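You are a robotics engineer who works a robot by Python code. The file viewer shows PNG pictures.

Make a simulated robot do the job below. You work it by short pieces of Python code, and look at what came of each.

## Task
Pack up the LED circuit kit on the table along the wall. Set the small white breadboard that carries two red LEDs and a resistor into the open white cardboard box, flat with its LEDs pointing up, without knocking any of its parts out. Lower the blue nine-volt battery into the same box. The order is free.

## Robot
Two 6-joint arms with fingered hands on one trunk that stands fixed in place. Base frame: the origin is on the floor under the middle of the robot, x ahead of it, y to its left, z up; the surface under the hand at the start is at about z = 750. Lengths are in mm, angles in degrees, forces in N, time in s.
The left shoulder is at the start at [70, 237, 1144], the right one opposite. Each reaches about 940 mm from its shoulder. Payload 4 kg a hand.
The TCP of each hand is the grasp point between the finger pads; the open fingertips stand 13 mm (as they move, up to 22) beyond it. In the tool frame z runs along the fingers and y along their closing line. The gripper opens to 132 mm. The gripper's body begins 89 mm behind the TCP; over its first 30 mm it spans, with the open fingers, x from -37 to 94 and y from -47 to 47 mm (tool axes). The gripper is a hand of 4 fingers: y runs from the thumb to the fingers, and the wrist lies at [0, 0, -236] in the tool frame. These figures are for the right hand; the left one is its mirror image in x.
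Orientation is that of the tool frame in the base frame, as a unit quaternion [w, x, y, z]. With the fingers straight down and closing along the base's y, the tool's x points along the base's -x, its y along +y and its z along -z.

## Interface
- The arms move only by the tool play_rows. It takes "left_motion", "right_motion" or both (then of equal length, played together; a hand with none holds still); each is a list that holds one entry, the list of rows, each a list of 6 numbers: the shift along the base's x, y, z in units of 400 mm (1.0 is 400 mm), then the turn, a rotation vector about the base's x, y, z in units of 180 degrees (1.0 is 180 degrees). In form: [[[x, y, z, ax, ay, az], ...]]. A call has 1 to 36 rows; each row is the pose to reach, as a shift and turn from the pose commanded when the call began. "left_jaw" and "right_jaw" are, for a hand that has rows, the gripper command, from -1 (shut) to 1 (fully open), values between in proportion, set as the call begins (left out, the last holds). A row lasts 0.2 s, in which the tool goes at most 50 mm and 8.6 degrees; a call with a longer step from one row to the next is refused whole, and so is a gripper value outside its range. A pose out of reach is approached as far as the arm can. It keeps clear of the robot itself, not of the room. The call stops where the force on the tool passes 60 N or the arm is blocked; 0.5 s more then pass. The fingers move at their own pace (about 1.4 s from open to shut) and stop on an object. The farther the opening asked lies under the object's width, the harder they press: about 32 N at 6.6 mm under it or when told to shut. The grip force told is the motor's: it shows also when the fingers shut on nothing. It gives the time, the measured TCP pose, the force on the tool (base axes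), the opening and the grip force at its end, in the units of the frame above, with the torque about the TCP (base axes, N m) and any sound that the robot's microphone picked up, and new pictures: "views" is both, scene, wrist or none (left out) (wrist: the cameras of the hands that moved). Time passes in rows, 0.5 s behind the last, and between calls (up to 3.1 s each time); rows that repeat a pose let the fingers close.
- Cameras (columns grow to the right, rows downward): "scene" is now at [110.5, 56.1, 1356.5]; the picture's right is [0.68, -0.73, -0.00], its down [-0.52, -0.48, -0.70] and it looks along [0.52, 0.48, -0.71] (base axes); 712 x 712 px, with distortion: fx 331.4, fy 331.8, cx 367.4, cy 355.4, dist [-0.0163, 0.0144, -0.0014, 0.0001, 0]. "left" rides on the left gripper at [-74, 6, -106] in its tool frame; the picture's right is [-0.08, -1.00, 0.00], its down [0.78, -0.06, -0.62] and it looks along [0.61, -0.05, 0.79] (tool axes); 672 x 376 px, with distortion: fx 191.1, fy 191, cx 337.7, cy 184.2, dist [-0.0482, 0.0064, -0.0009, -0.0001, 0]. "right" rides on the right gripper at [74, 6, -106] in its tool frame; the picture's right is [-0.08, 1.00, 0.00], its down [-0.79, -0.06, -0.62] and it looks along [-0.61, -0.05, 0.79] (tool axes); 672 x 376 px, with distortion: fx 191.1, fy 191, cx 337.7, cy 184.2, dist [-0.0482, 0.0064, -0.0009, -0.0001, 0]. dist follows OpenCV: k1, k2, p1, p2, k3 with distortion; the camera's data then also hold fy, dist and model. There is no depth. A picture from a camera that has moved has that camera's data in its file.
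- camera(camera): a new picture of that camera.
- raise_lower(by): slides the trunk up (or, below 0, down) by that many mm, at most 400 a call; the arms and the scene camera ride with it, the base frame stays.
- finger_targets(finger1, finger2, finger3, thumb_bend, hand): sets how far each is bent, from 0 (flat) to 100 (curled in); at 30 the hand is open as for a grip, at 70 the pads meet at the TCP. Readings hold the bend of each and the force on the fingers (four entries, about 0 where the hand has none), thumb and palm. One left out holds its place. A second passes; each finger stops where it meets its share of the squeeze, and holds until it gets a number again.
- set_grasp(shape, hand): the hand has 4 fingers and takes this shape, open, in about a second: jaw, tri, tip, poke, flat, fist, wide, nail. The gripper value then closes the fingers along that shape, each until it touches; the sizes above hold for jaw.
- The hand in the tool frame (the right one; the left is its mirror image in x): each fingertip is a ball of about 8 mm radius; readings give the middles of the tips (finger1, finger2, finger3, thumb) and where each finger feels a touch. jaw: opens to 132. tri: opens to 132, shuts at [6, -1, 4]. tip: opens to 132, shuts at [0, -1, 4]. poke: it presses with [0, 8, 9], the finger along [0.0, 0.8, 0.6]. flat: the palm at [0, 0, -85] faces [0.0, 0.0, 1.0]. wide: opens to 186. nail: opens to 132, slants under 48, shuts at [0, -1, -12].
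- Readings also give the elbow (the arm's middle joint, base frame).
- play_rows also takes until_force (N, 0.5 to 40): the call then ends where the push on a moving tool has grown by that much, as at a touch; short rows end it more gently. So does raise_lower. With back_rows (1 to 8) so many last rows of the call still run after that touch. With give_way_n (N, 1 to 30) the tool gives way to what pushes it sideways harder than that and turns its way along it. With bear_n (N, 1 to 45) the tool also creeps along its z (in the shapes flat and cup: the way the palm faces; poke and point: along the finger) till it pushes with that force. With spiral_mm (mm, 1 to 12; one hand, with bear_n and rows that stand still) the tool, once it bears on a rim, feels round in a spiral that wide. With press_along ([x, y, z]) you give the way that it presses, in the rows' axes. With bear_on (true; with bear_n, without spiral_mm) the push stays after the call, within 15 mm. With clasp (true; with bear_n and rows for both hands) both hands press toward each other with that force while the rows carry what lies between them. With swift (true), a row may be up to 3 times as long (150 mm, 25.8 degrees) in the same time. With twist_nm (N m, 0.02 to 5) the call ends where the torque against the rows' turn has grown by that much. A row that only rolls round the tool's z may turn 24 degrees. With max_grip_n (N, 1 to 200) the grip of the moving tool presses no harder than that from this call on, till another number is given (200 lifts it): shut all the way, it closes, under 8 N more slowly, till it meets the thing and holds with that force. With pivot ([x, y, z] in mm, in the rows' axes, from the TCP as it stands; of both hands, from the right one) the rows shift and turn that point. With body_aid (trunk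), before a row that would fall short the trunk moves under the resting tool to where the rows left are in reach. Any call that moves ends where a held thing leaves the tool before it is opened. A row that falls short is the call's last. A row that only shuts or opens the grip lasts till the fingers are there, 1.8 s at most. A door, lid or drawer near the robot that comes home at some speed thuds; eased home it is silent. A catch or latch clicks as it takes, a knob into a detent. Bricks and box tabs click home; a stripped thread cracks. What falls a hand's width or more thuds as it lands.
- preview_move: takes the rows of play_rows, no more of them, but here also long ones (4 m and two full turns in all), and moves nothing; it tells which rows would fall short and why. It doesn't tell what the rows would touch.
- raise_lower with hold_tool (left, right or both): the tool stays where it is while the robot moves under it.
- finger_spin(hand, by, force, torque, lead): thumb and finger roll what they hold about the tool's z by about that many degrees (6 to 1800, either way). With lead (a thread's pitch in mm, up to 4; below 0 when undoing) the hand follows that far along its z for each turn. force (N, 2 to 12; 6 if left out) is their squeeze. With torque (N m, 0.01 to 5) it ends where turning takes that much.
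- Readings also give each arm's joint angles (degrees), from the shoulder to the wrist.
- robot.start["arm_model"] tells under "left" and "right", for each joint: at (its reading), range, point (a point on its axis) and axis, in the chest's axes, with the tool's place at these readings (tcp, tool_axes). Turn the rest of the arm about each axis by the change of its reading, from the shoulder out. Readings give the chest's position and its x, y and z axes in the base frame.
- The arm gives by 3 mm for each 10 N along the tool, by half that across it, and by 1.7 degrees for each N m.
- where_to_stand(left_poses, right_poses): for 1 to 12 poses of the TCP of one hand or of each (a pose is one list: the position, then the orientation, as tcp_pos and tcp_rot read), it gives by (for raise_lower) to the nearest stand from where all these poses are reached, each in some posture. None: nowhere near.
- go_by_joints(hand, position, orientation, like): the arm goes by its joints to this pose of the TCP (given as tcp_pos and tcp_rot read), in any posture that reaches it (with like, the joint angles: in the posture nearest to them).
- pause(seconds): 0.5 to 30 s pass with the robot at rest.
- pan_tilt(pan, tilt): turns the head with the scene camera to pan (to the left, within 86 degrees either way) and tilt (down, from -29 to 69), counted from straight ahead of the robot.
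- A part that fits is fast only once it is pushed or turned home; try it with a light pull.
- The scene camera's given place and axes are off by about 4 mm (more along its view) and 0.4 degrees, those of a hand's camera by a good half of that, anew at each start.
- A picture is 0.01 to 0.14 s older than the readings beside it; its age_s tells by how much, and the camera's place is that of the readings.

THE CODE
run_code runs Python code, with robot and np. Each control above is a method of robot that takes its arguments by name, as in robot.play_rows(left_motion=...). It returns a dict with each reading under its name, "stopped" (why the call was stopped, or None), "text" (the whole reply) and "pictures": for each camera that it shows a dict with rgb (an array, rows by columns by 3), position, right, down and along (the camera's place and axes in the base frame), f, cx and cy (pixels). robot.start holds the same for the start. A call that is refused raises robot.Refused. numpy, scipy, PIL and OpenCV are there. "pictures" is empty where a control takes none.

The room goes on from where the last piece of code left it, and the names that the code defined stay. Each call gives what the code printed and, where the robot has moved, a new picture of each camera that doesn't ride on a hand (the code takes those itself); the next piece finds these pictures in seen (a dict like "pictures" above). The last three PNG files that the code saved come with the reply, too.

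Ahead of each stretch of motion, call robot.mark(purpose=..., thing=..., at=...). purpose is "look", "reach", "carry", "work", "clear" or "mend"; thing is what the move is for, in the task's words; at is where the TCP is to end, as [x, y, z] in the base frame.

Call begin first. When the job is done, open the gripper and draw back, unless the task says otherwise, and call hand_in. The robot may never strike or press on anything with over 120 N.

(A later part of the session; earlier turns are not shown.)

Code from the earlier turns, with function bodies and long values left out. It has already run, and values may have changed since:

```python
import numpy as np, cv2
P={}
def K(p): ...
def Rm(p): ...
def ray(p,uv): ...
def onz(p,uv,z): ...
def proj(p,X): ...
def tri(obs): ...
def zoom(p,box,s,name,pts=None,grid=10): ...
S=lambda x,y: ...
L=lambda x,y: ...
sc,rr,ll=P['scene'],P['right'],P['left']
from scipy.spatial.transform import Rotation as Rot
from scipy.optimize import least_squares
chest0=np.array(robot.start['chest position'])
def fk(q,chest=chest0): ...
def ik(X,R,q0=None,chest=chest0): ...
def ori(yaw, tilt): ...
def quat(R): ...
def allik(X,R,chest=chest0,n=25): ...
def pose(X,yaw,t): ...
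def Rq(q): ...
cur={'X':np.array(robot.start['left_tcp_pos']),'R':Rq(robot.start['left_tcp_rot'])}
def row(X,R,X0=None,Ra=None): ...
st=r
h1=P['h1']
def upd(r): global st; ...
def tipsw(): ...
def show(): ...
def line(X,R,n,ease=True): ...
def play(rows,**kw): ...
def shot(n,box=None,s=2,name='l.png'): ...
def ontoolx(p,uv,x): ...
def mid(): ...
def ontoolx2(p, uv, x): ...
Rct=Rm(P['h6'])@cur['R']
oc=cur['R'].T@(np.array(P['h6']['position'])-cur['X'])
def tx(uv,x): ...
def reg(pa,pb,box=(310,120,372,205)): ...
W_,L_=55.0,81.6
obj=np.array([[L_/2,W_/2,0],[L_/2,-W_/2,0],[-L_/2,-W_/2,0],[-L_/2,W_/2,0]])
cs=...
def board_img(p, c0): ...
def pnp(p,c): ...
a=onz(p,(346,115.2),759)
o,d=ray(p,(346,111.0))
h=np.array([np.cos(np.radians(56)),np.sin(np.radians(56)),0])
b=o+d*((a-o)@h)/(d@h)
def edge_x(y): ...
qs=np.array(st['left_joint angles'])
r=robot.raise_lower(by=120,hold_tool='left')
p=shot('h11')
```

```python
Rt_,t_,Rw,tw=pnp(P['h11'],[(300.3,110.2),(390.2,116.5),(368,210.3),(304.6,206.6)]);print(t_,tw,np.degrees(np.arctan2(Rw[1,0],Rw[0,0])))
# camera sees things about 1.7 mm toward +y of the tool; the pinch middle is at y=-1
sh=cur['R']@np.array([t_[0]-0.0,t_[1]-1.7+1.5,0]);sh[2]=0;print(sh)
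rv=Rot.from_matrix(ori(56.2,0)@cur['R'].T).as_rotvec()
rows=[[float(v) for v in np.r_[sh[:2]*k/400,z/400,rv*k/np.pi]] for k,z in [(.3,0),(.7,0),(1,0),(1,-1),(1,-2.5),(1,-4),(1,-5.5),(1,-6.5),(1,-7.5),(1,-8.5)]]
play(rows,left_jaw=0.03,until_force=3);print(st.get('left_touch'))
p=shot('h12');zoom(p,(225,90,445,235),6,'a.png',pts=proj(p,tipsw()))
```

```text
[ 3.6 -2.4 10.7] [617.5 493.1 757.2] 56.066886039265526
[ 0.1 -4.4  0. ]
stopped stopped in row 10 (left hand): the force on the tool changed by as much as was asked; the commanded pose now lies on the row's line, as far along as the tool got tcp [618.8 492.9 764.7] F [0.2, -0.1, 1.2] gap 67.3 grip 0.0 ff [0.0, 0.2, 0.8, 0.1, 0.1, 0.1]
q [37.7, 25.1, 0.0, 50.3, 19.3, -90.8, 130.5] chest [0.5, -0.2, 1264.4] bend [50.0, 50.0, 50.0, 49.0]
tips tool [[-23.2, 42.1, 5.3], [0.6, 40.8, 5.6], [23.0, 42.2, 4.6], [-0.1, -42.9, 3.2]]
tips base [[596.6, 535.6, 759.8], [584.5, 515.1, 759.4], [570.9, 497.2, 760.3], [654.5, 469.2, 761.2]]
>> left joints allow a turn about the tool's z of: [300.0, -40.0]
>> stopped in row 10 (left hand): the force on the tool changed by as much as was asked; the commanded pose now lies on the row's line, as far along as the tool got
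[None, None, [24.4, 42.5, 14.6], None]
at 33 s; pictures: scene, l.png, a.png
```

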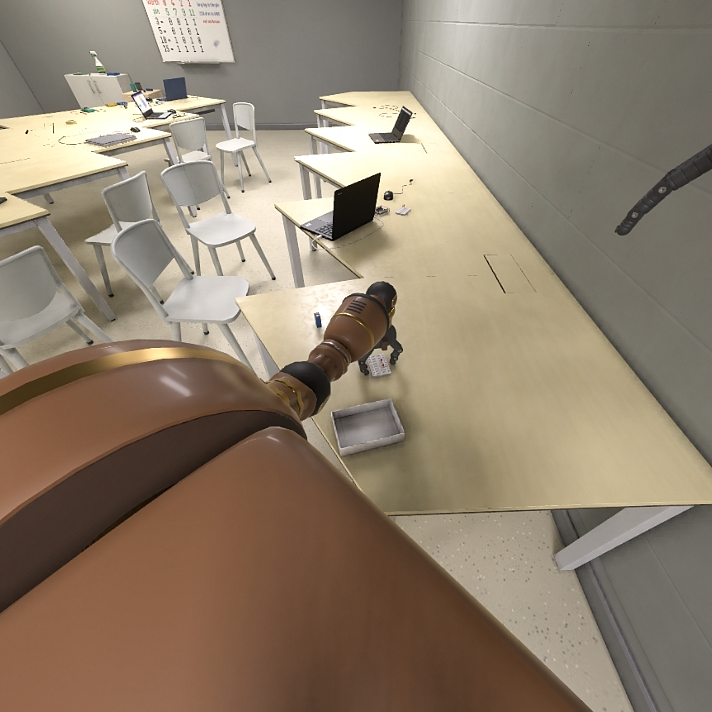

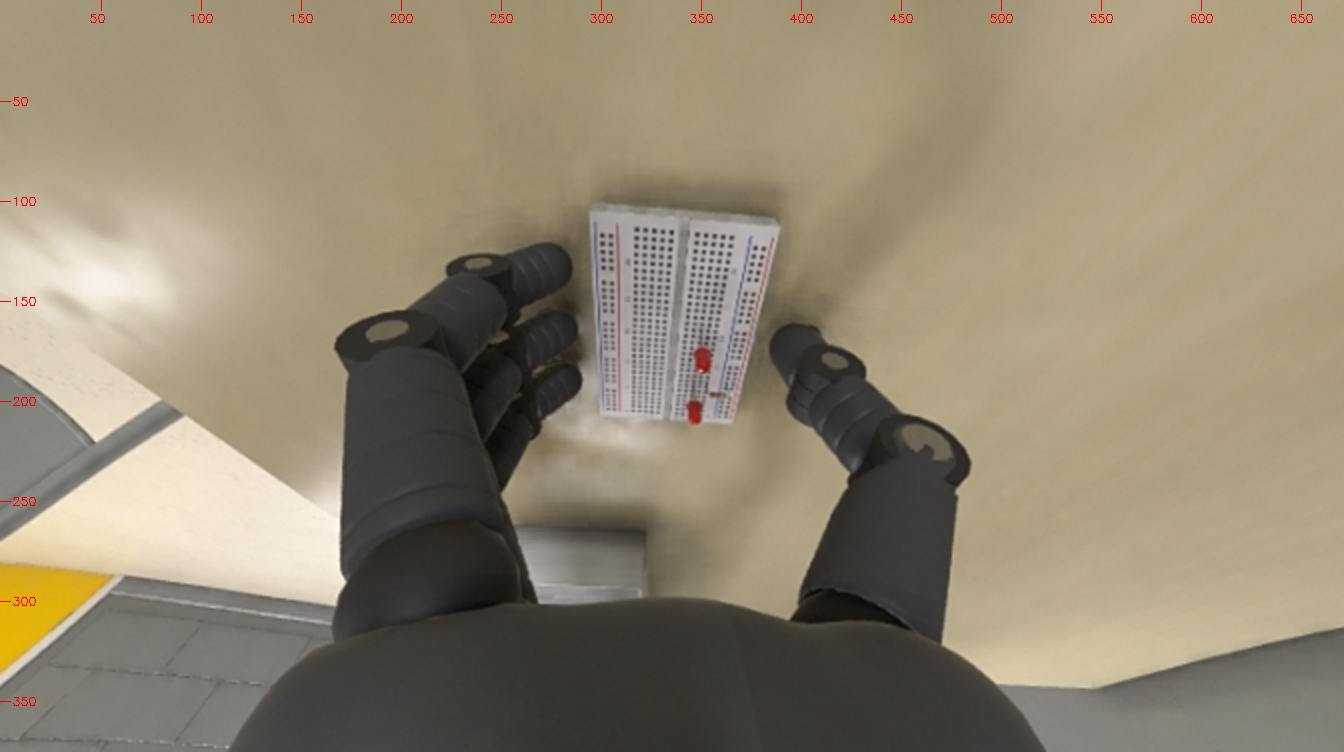

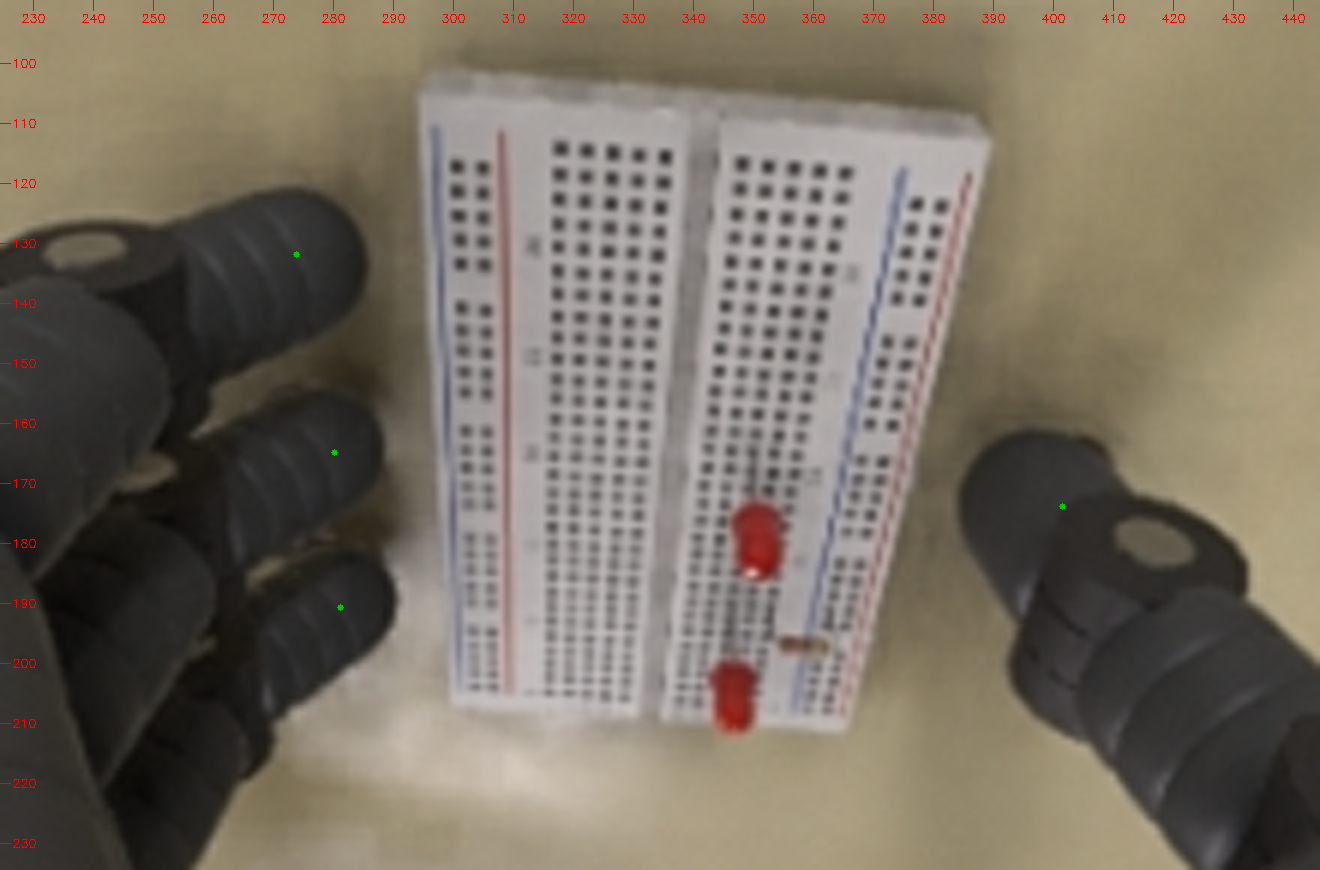

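```python
def trap(n,m=3):
    v=np.minimum(1,np.minimum(np.arange(1,n+1),np.arange(n,0,-1))/(m+1));s=np.cumsum(v);return s/s[-1]
def line2(X,R,n,m=3):
    rv=Rot.from_matrix(R@cur['R'].T).as_rotvec();d=np.array(X)-cur['X']
    return [[float(v) for v in np.r_[d*k/400,rv*k/np.pi]] for k in trap(n,m)]
RE=ori(-102.8,0);T=np.array([422.5,593.3,cur['X'][2]-1])
rows=[[0,0,-1/400,0,0,0]]*2+line2(T,RE,24)
q=np.array(st['left_joint angles']);ch=np.array(st['chest position'])
for r_ in rows[::4]+rows[-1:]:
    q,e=ik(cur['X']+400*np.array(r_[:3]),Rot.from_rotvec(np.pi*np.array(r_[3:])).as_matrix()@cur['R'],q,ch);print(q,round(e,1))
pv=robot.preview_move(left_motion=[rows])['text'];print(pv)
assert pv.startswith('every row')
robot.mark(purpose='mend',thing='small white breadboard',at=T.tolist())
play(rows,left_jaw=-0.29,max_grip_n=4,bear_n=6,press_along=[0,0,-1]);print(st.get('left_touch'))
p=shot('h13');zoom(p,(225,60,465,255),5,'a.png',pts=proj(p,tipsw()))
```

```text
[ 37.7  25.    0.   50.   19.1 -90.5 130.5] 0.0
[ 34.7  26.7   0.   54.2  21.2 -91.9 119.7] 0.0
[ 27.2  31.3   0.   63.1  27.2 -93.6  91. ] 0.0
[ 20.   36.6   0.   70.   33.8 -93.5  62.5] 0.0
[ 12.6  42.4   0.   75.4  41.  -91.6  34.2] 0.0
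[  4.7  49.    0.   79.7  48.8 -87.9   6. ] 0.0
[ -2.5  55.    0.   82.5  55.5 -83.2 -17.1] 0.0
[ -3.1  55.5   0.   82.6  56.1 -82.8 -18.9] 0.0
every row is in reach
left fingertips at the last pose, as now bent (base frame): [[458.0, 562.0, 759.0], [462.0, 585.0, 759.0], [468.0, 607.0, 759.0], [380.0, 603.0, 760.0]]
stopped None tcp [421.7 593.8 764.7] F [0.6, -1.2, 6.1] gap 51.9 grip 3.8 ff [3.7, 3.0, 1.8, 0.0, 3.1, 0.0]
q [-3.3, 55.7, 0.0, 83.0, 56.2, -82.6, -18.4] chest [0.8, -0.9, 1264.9] bend [53.0, 54.0, 54.0, 55.0]
tips tool [[-23.4, 35.4, 4.7], [-0.3, 34.9, 5.2], [24.2, 35.3, 4.8], [-0.1, -34.9, 3.9]]
tips base [[451.2, 563.3, 760.1], [455.7, 586.0, 759.6], [461.4, 609.8, 760.1], [387.6, 601.3, 760.7]]
>> left joints allow a turn about the tool's z of: [150.0, -190.0]
[[-23.9, 34.1, 11.7], [0.0, 32.9, 10.8], [24.3, 28.9, 7.8], [-0.1, -26.4, 5.0]]
at 39 s; pictures: scene, l.png, a.png
```

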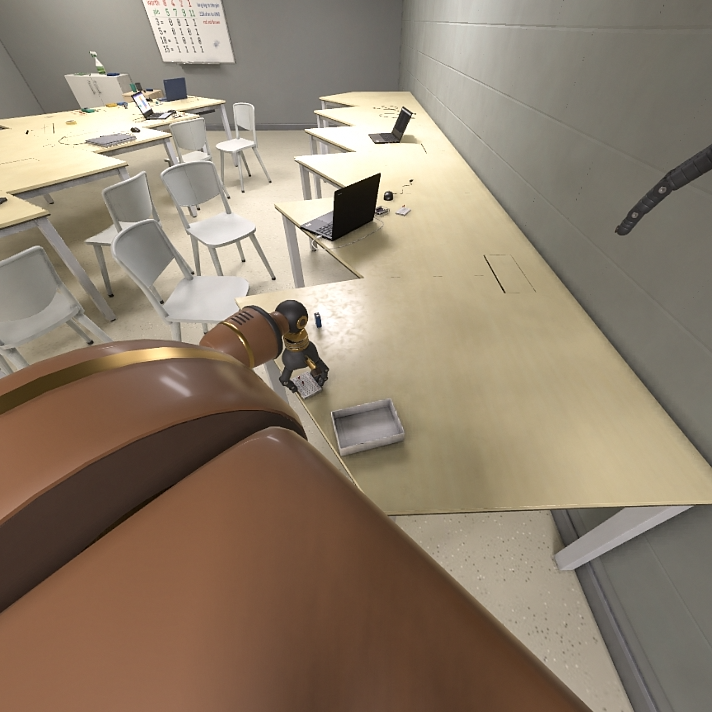

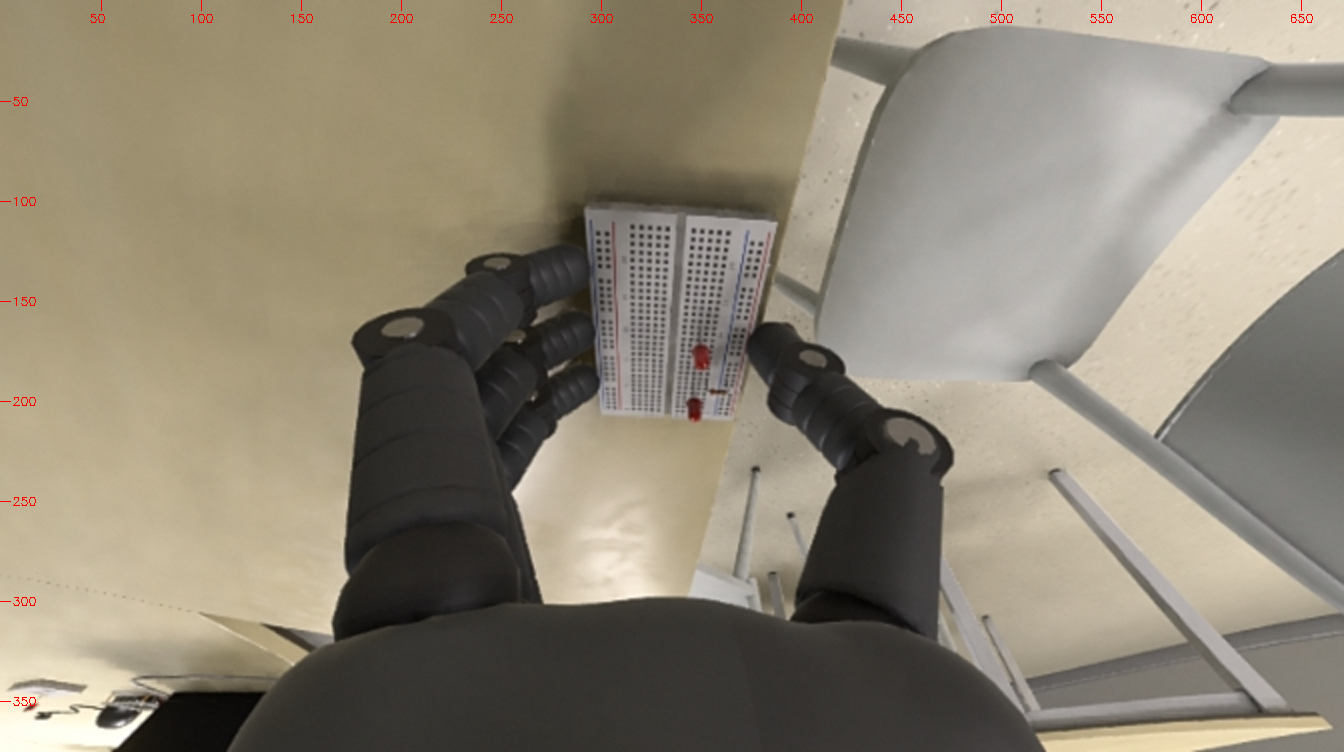

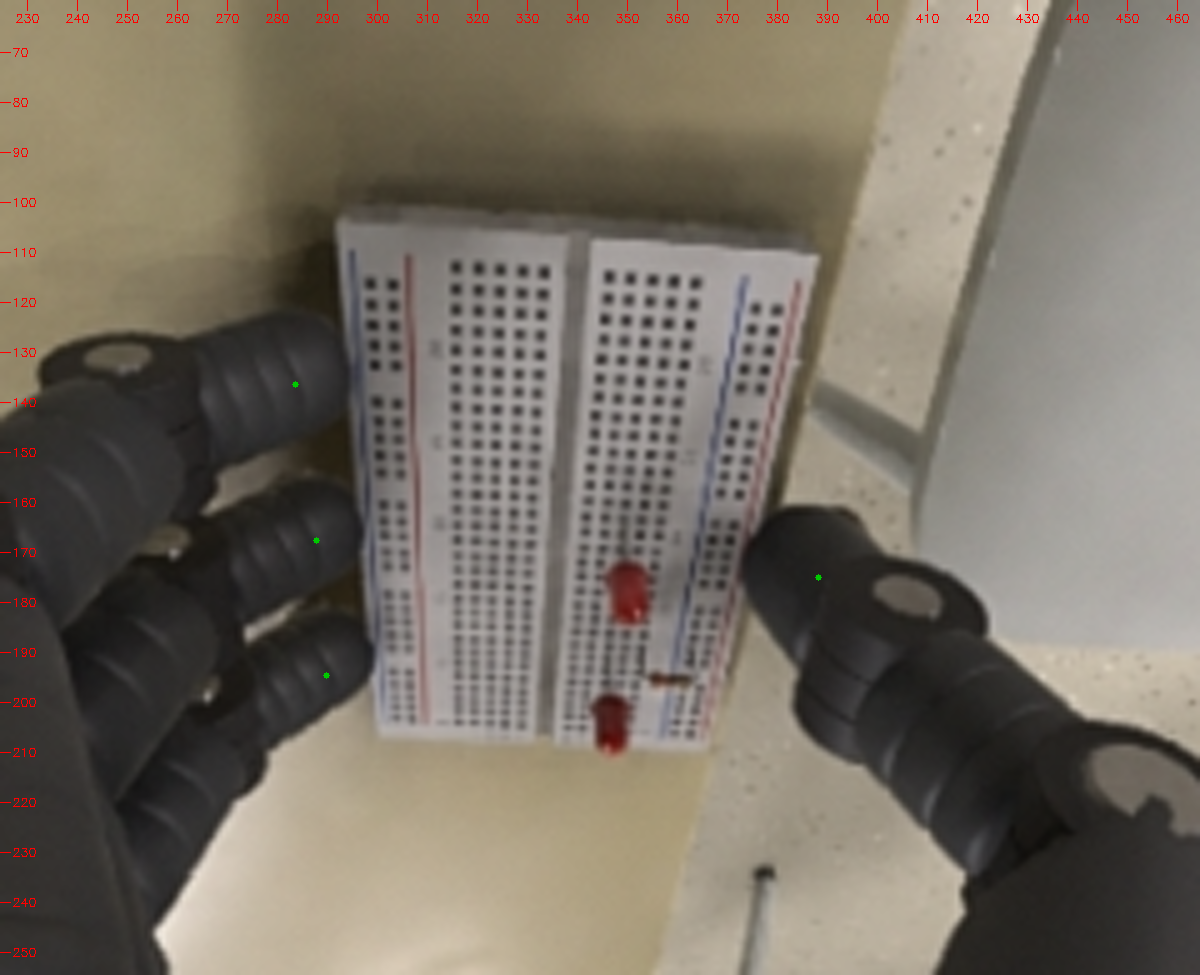

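```python
p=P['h13']
Rt_,t_,Rw,tw=pnp(p,[(292,104.3),(388.3,110.7),(366,210),(300.2,206.6)]);print(t_,tw)
E=[onz(p,u,tw[2]-8.5) for u in [(405.5,60),(393.3,115),(366.8,212),(356.3,250)]]
eb=np.array([Rw.T@(e-tw) for e in E]);print(eb)
inside=-np.interp(0,eb[::-1,0],eb[::-1,1])-27.5;print('side is inside the edge by',inside)
yv=cur['R'][:,1].copy();yv[2]=0;xv=cur['R'][:,0].copy()
sh=-yv*(inside+4.5)
piv=cur['R']@np.array([0,35.2,5.0])
def rollrow(shift,ang):
    Rr=Rot.from_rotvec(xv*np.radians(ang));d=shift+piv-Rr.apply(piv)
    return [float(v) for v in np.r_[d/400,Rr.as_rotvec()/np.pi]]
test=Rot.from_rotvec(xv*np.radians(5)).apply(cur['R']@np.array([0,-70,0]));sg=1 if test[2]<0 else -1
rows=[rollrow(sh*k,sg*a_) for k,a_ in [(.25,0),(.65,0),(.9,.5),(1,2),(1,4),(1,5.5),(1,6),(1,6)]]
print(np.array(rows[-1][:3])*400)
robot.mark(purpose='mend',thing='small white breadboard',at=(cur['X']+np.array(rows[-1][:3])*400).tolist())
play(rows,bear_n=6,press_along=[0,0,-1]);print(st.get('left_touch'))
p=shot('h14');zoom(p,(225,60,465,255),5,'a.png',pts=proj(p,tipsw()))
```

```text
[-1.2  0.9  5.5] [423.  591.9 757.4]
[[  65.8  -33.4   -9. ]
 [  35.9  -33.7   -8.8]
 [ -52.1  -30.8   -8.4]
 [-113.3  -29.    -8.1]]
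side is inside the edge by 5.005522963869069
[-9.6  2.1 -3.7]
stopped None tcp [413.2 595.4 761.3] F [-1.1, 1.2, 5.9] gap 51.8 grip 3.7 ff [2.5, 1.9, 1.4, 0.0, 4.8, 0.0]
q [-12.8, 62.4, 0.0, 86.5, 64.7, -70.0, -16.4] chest [1.3, -0.9, 1265.0] bend [53.0, 54.0, 54.0, 55.0]
tips tool [[-23.2, 35.6, 5.1], [-0.3, 34.9, 5.2], [24.2, 35.3, 4.8], [-0.1, -34.9, 3.9]]
tips base [[443.2, 564.9, 759.7], [447.5, 587.4, 759.6], [453.2, 611.2, 760.1], [379.7, 602.9, 754.0]]
>> left joints allow a turn about the tool's z of: [150.0, -180.0]
[[-22.5, 30.9, 8.6], [-0.2, 30.5, 6.6], [23.0, 28.4, 4.8], [0.0, -27.2, 4.0]]
at 41 s; pictures: scene, l.png, a.png
```

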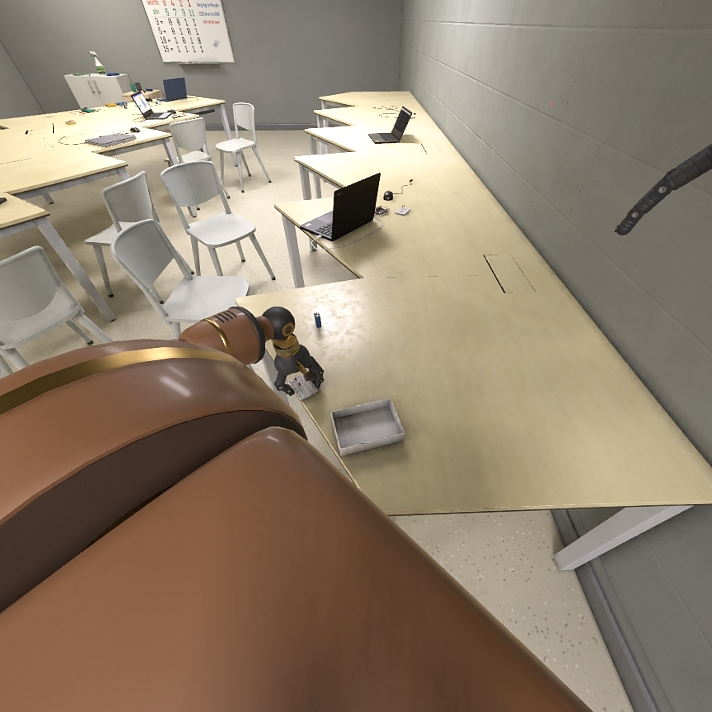

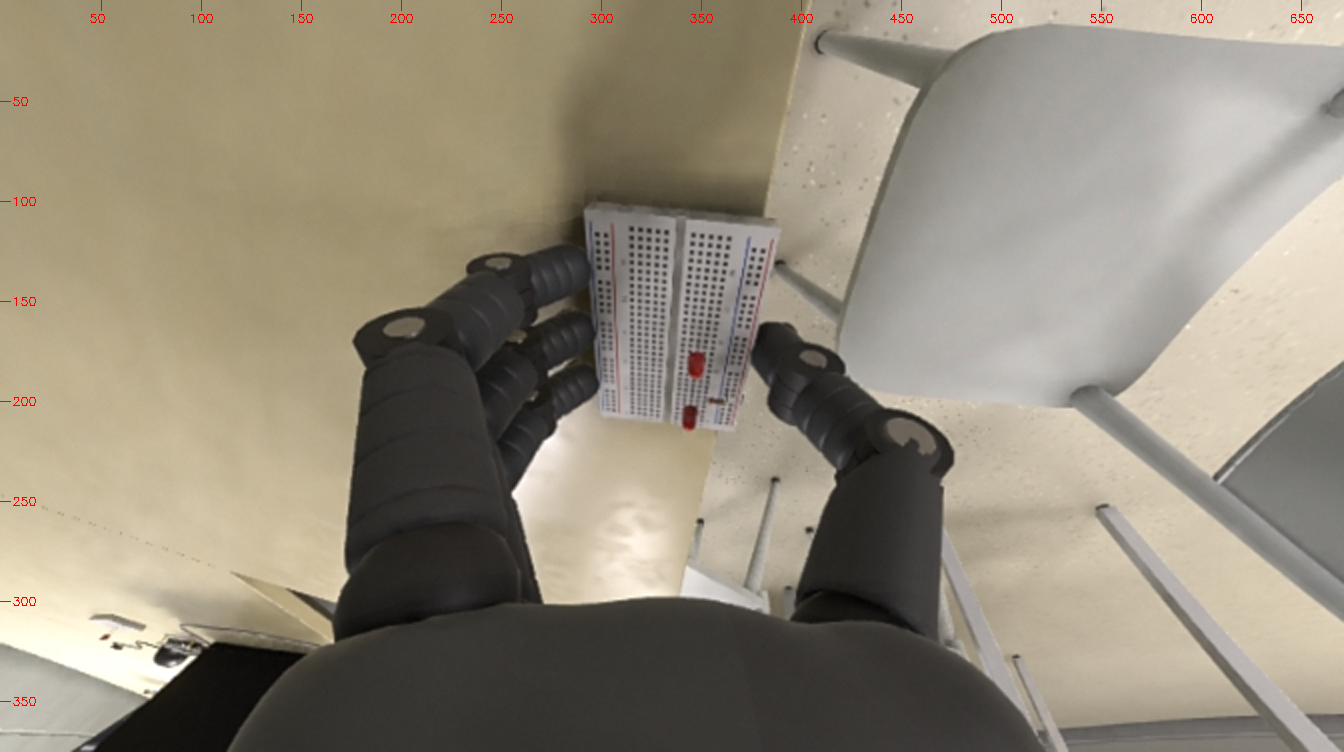

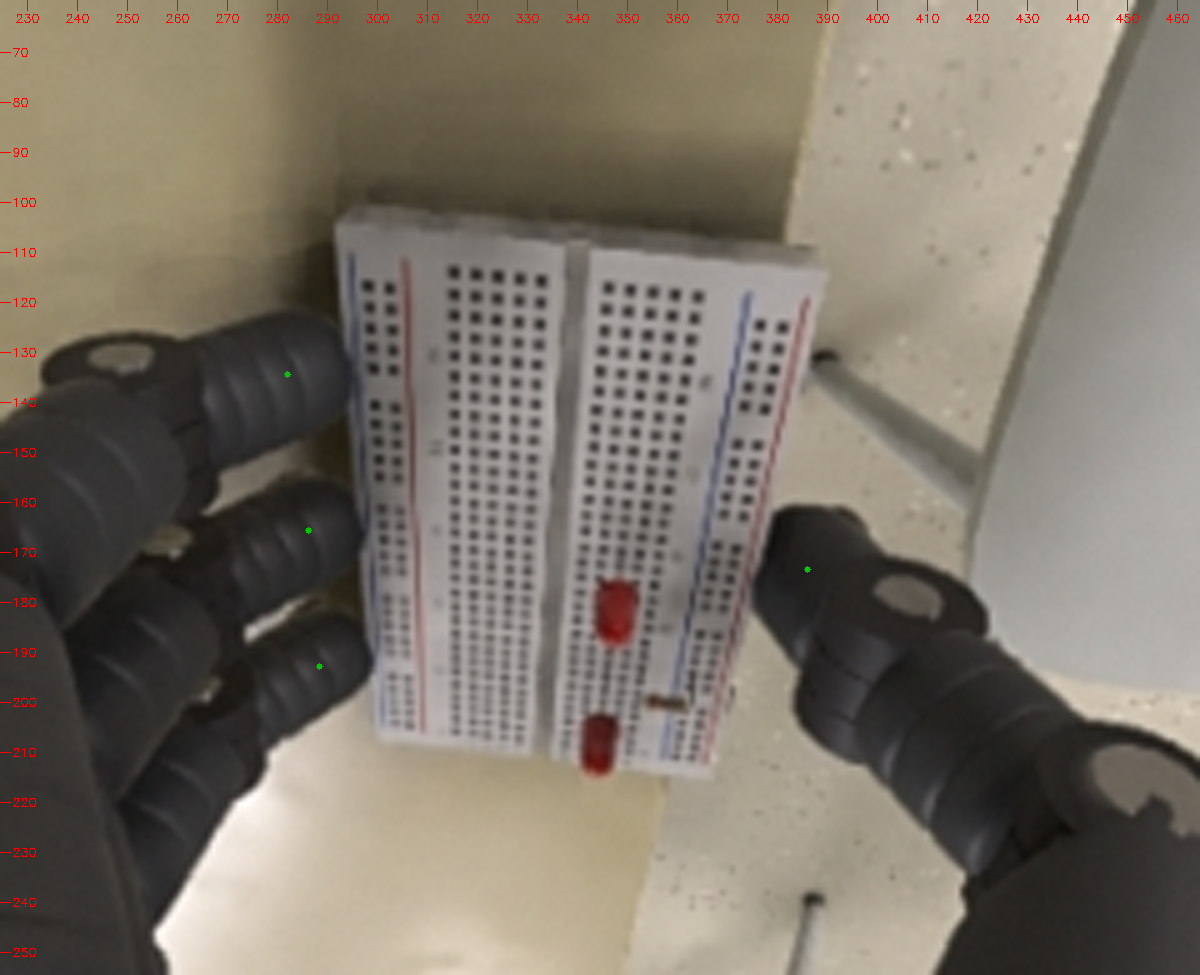

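```python
robot.mark(purpose='carry',thing='small white breadboard',at=[445,372,768])
play(line(cur['X']+[0,0,14],cur['R'],5));print(st.get('left_touch'))
p=shot('h15');zoom(p,(225,60,465,255),5,'a.png',pts=proj(p,tipsw()))
print(reg(P['h14'],p))
```

```text
stopped None tcp [412.6 596.1 773.1] F [-0.1, -0.7, 0.0] gap 51.8 grip 4.3 ff [1.3, 1.1, 1.2, 0.0, 4.1, 0.0]
q [-14.2, 65.1, 0.0, 88.0, 67.1, -69.4, -15.0] chest [0.5, -1.3, 1264.3] bend [53.0, 54.0, 54.0, 55.0]
tips tool [[-23.1, 35.1, 5.5], [-0.3, 34.9, 5.2], [24.2, 35.3, 4.8], [-0.1, -34.9, 3.9]]
tips base [[442.1, 565.8, 771.1], [446.9, 588.1, 771.4], [452.6, 611.9, 771.9], [379.1, 603.6, 765.8]]
>> left joints allow a turn about the tool's z of: [150.0, -180.0]
[[-24.2, 28.8, 6.6], [-0.4, 27.9, 5.5], [23.1, 27.7, 6.1], [0.1, -26.8, 4.5]]
(0.979, [[0.57, -0.23], [0.05, -0.65], [-0.12, -1.16], [0.4, -0.75]])
at 42 s; pictures: scene, l.png, a.png
```

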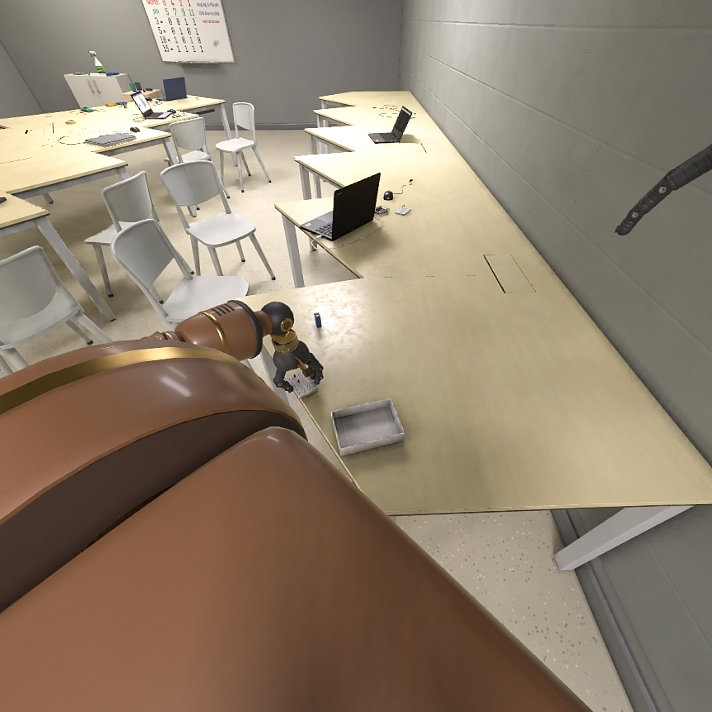

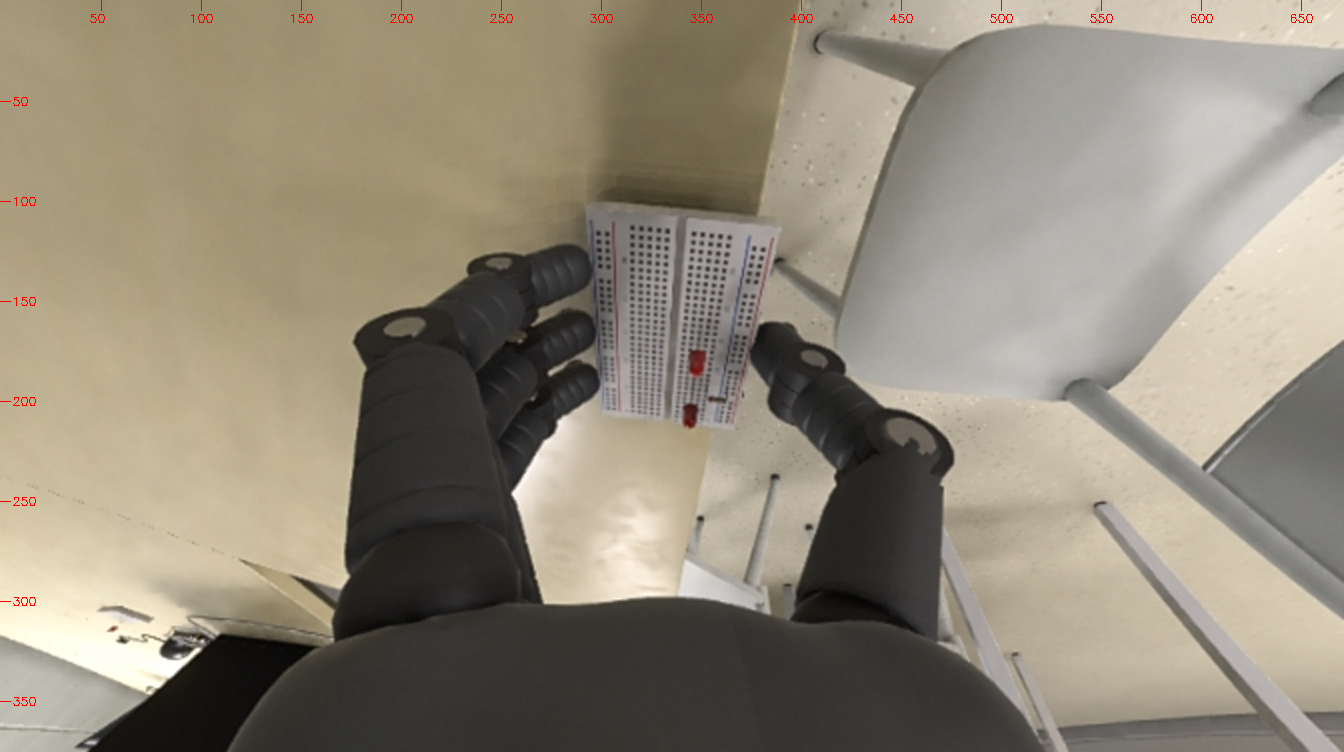

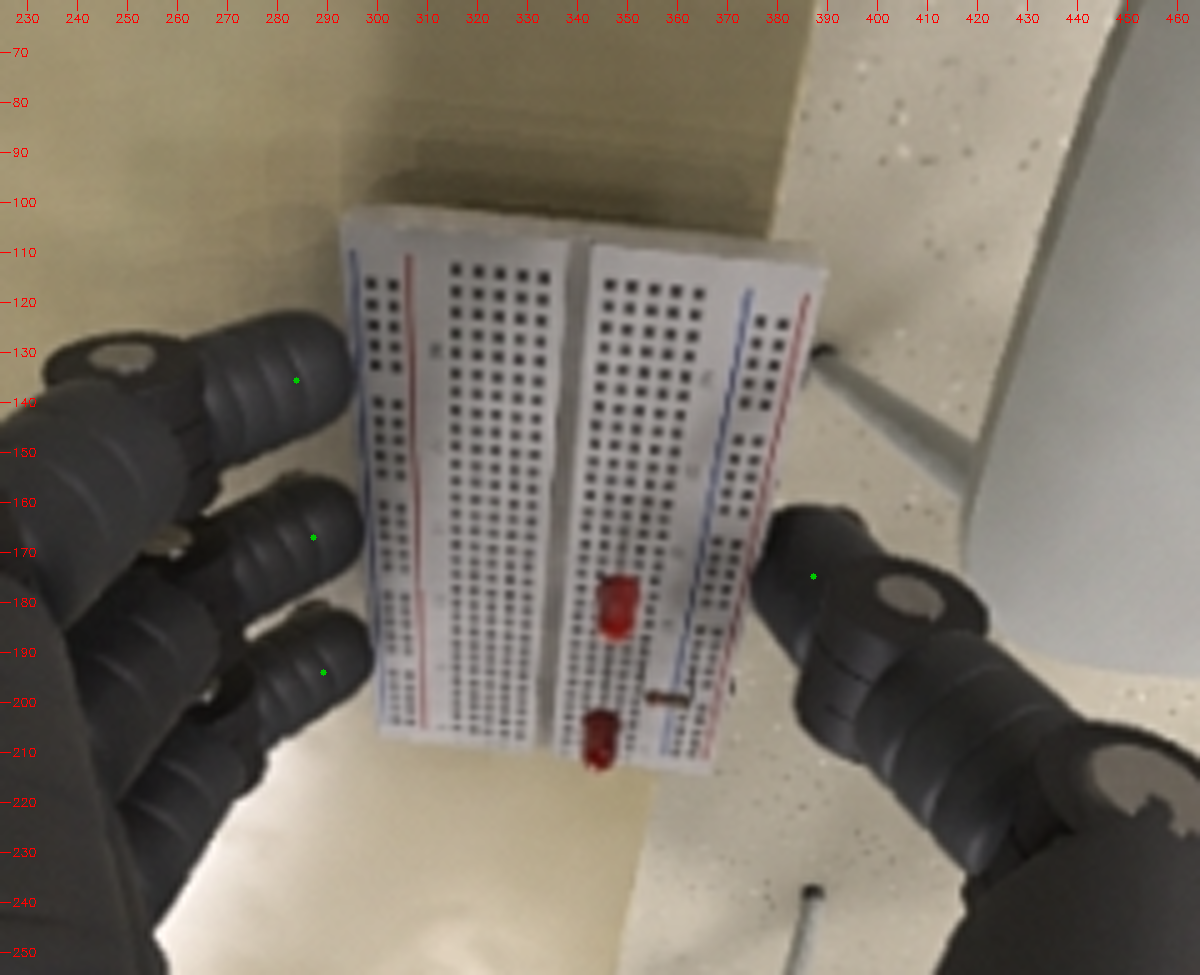

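```python
p=robot.camera(camera='left')['pictures']['left'];print('creep',reg(P['h15'],p))
Rt_,t_,Rw,tw=pnp(p,[(292.6,104.5),(390,113.5),(366.7,214.3),(300.3,206.7)]);print(t_,tw,np.degrees(Rw[:2,2]),np.degrees(np.arctan2(Rw[1,0],Rw[0,0])))
rimpx=[(362.3,120.8),(436.8,30.5),(478.5,82),(403.5,153.2)]
def boxc(v,z,inset=0):
    cx,cy,a,Lb,Wb=v[:5];u=np.array([np.cos(np.radians(a)),np.sin(np.radians(a)),0]);w=np.array([-u[1],u[0],0]);c=np.array([cx,cy,z])
    l,b=Lb/2-inset,Wb/2-inset
    return np.array([c-l*u+b*w,c+l*u+b*w,c+l*u-b*w,c-l*u-b*w])
def res(v):
    r1=(proj(ll,boxc(v,v[5]))-rimpx).ravel()
    r2=(proj(ll,boxc(v,752,2))[[2,3]]-[(465.5,78),(402,141.5)]).ravel()
    r3=(proj(ll,boxc(v,750))[[0,1]]-[(360.3,113.5),(427,30.5)]).ravel()
    return np.r_[r1,.5*r2,.5*r3]
s=least_squares(res,[442,371,-32,155,110,784]);BV=s.x;print(BV,s.fun)
sc2=seen['scene']
print([onz(sc,u,BV[5]) for u in [(327,380),(392.3,366.5),(409,402),(335.5,419)]],boxc(BV,BV[5]))
zoom(sc2,(320,385,420,465),10,'a.png',pts=proj(sc2,boxc(BV,BV[5])))
```

```text
creep (0.996, [[0.11, 0.14], [-0.14, 0.05], [-0.11, -0.08], [0.14, 0.01]])
[-1.1  0.8  3.3] [413.6 594.4 768.6] [-0.6  0.3] -102.05124024064436
[438.5 371.7 -31.7 155.7 105.2 786.5] [ 0.1 -0.2  0.1 -0.2  0.  -0.1  0.6 -0.3 -0.3  0.1 -1.2  1.   0.   0.2
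 -0.1  0.3]
[array([404.4, 454.1, 786.5]), array([536.6, 372.8, 786.5]), array([481.8, 280.8, 786.5]), array([346. , 364. , 786.5])] [[400.  457.4 786.5]
 [532.4 375.5 786.5]
 [477.  286.  786.5]
 [344.6 367.9 786.5]]
at 42 s; pictures: a.png
```

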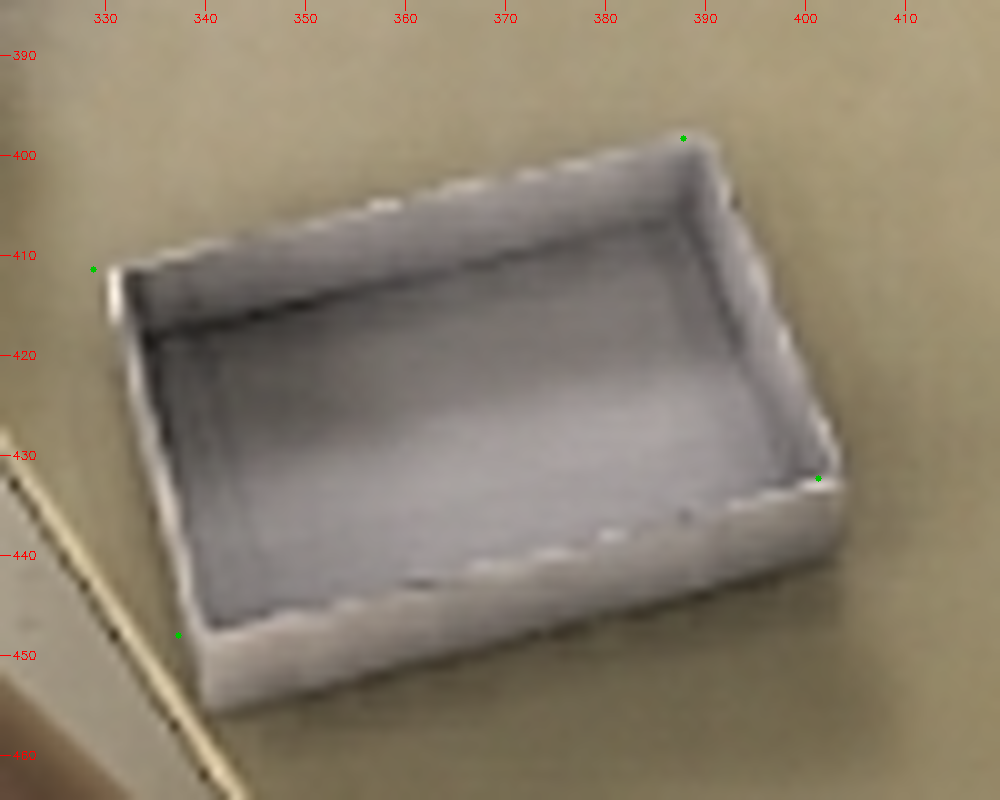

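```python
RX=ori(-121.7,0)
T=np.array([431.5,375.5,815.])
n=14;s=np.arange(1,n+1)/n;sxy=s*s*(3-2*s);sz=np.clip(s/0.42,0,1);sz=sz*sz*(3-2*sz)
rv=Rot.from_matrix(RX@cur['R'].T).as_rotvec();d=T-cur['X']
rows=[[float(v) for v in np.r_[(d[0]*a_+22*np.sin(np.pi*a_))/400,d[1]*a_/400,d[2]*b_/400,rv*a_/np.pi]] for a_,b_ in zip(sxy,sz)]
print((cur['X']+400*np.array(rows)[:,:3]).round())
pv=robot.preview_move(left_motion=[rows])['text'];print(pv)
assert pv.startswith('every row')
robot.mark(purpose='carry',thing='small white breadboard',at=[431.5,375.5,767])
play(rows);print(st.get('left_touch'))
p=shot('h16');zoom(p,(215,50,475,255),5,'a.png',pts=proj(p,np.r_[boxc(BV,BV[5]),tipsw()]))
print(reg(P['h15'],p))
```

```text
[[414. 593. 776.]
 [417. 584. 784.]
 [423. 570. 795.]
 [429. 552. 805.]
 [436. 532. 812.]
 [441. 509. 815.]
 [444. 486. 815.]
 [445. 462. 815.]
 [443. 440. 815.]
 [441. 419. 815.]
 [437. 402. 815.]
 [434. 388. 815.]
 [432. 379. 815.]
 [432. 376. 815.]]
every row is in reach
left fingertips at the last pose, as now bent (base frame): [[449.0, 337.0, 809.0], [461.0, 356.0, 810.0], [473.0, 376.0, 810.0], [401.0, 393.0, 811.0]]
stopped None tcp [430.3 375.  815.3] F [0.7, -0.1, 0.7] gap 51.8 grip 4.3 ff [1.3, 1.2, 1.2, 0.0, 4.0, 0.0]
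q [0.3, 33.0, 0.0, 112.7, 35.1, -109.0, -19.0] chest [-1.5, -0.1, 1264.8] bend [53.0, 54.0, 54.0, 55.0]
tips tool [[-23.1, 35.1, 5.5], [-0.3, 34.9, 5.2], [24.2, 35.3, 4.8], [-0.1, -34.9, 3.9]]
tips base [[447.9, 336.8, 809.9], [459.8, 356.3, 810.2], [473.1, 376.9, 810.6], [400.6, 393.4, 811.3]]
>> left joints allow a turn about the tool's z of: [150.0, -190.0]
[[-22.7, 29.0, 6.6], [-0.3, 28.2, 5.6], [22.8, 27.9, 5.4], [0.0, -26.9, 3.4]]
(0.816, [[0.36, -0.11], [0.09, -0.17], [-0.1, -0.09], [0.18, -0.03]])
at 45 s; pictures: scene, l.png, a.png
```

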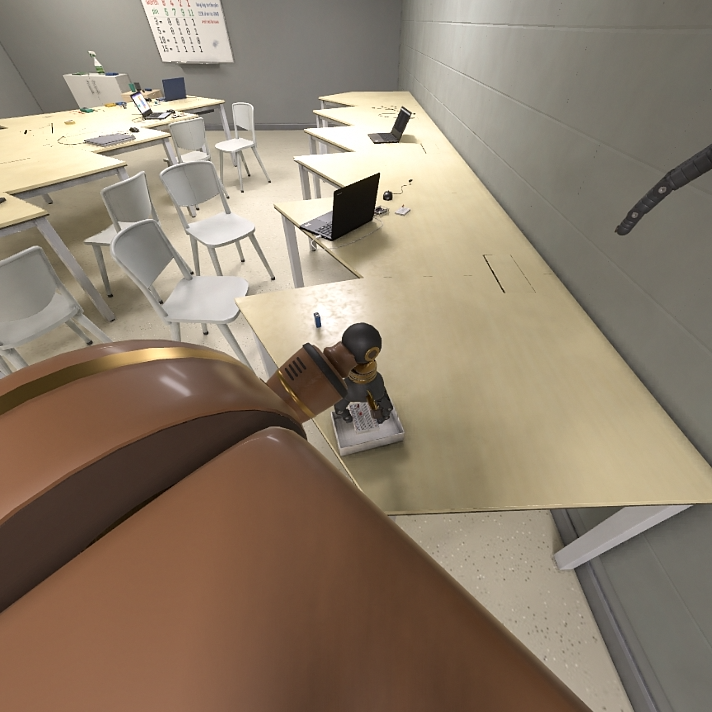

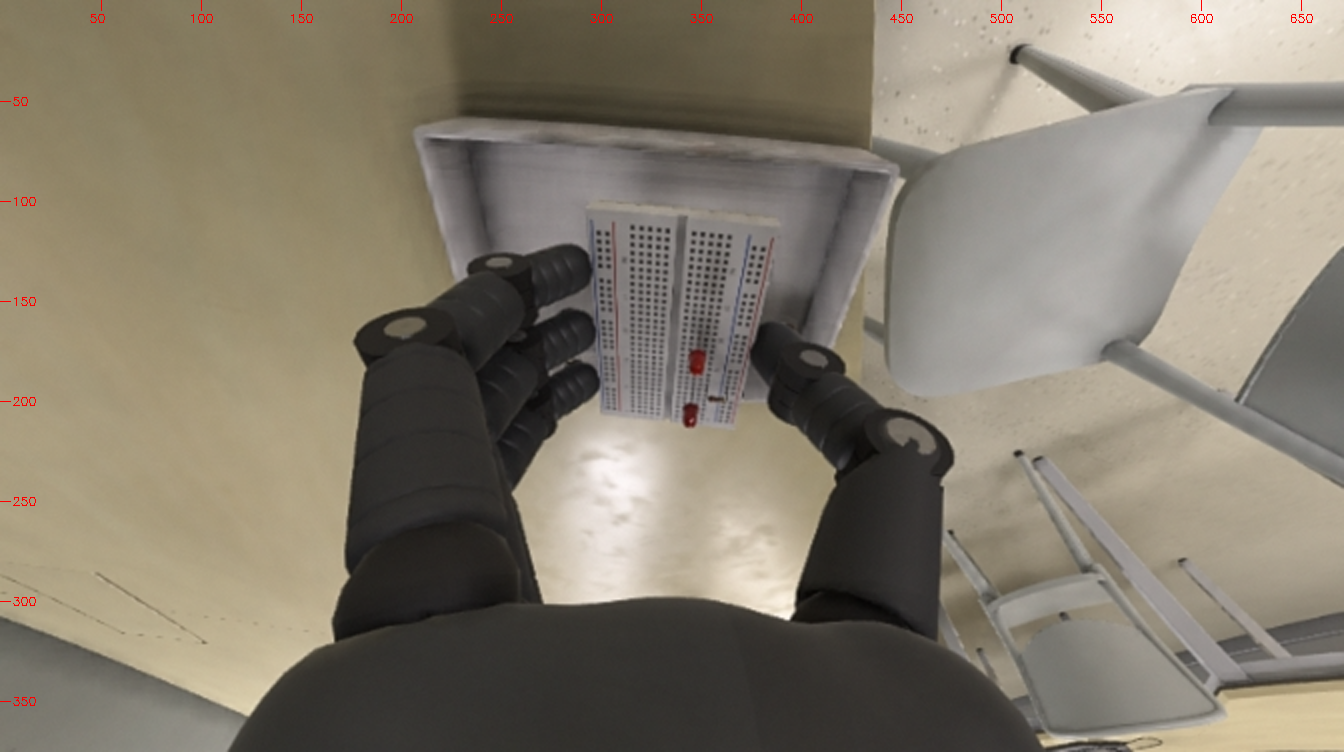

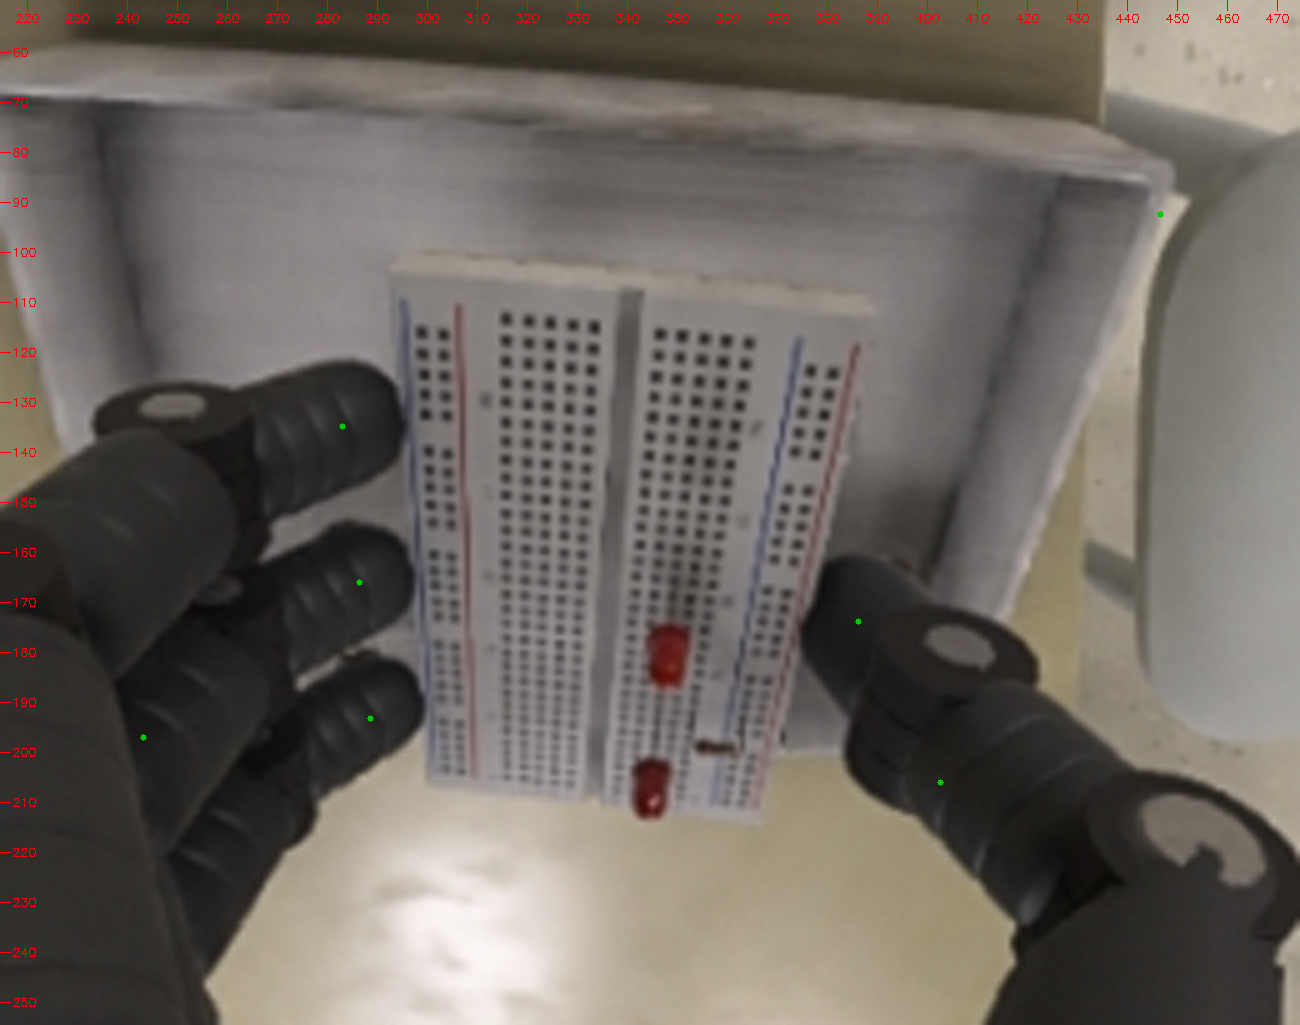

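```python
p=P['h16']
Rt_,t_,Rw,tw=pnp(p,[(292.6,104.3),(390,113.3),(366.7,214.3),(300.2,206.6)]);print(t_,tw,np.degrees(Rw[:2,2]),np.degrees(np.arctan2(Rw[1,0],Rw[0,0])))
def res(v):
    v=np.r_[v[:3],v[3],v[4],v[5]]
    top=boxc(v,v[5]);bot=boxc(v,749.5)
    r1=(proj(p,top)[[2,3]]-[(207,65),(449.5,82.5)]).ravel()
    r2=(proj(p,bot)[[2,3]]-[(231,58),(433,74.5)]).ravel()
    u=np.array([np.cos(np.radians(v[2])),np.sin(np.radians(v[2])),0]);w=np.array([-u[1],u[0],0]);c=np.array([v[0],v[1],v[5]])
    r3=[(onz(p,(377,201),v[5])-c)@w-v[4]/2,(onz(p,(417,171),v[5])-c)@u+v[3]/2,(onz(p,(226,138),v[5])-c)@u-v[3]/2]
    return np.r_[r1,.5*r2,r3,(v[3]-155.7)*.5,(v[4]-105.2)*.5,(v[5]-786)*.5]
s=least_squares(res,BV);B2=s.x;print(B2,s.fun)
u=np.array([np.cos(np.radians(B2[2])),np.sin(np.radians(B2[2])),0]);w=np.array([-u[1],u[0],0]);c=np.array([B2[0],B2[1],0])
print('board corners in box frame',[( round((x-c)@u,1),round((x-c)@w,1)) for x in obj@Rw.T+tw],'centre',(tw-c)@u,(tw-c)@w)
zoom(p,(195,45,465,225),5,'a.png',pts=proj(p,np.r_[boxc(B2,B2[5]),boxc(B2,749.5)]))
```

```text
[-1.2  0.8  3.3] [429.9 373.7 811.4] [ 4.3 -2.6] -121.29282707426661
[435.3 368.5 -31.4 155.8 106.7 785. ] [-0.8 -0.2  0.7  0.5  0.2  0.6 -1.7 -0.2  0.4 -0.   1.1  0.1  0.7 -0.5]
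board corners in box frame [(np.float64(20.2), np.float64(-39.1)), (np.float64(-34.6), np.float64(-39.2)), (np.float64(-34.8), np.float64(42.4)), (np.float64(20.0), np.float64(42.5))] centre -7.3161511412163085 1.6588784575252435
at 45 s; pictures: a.png
```

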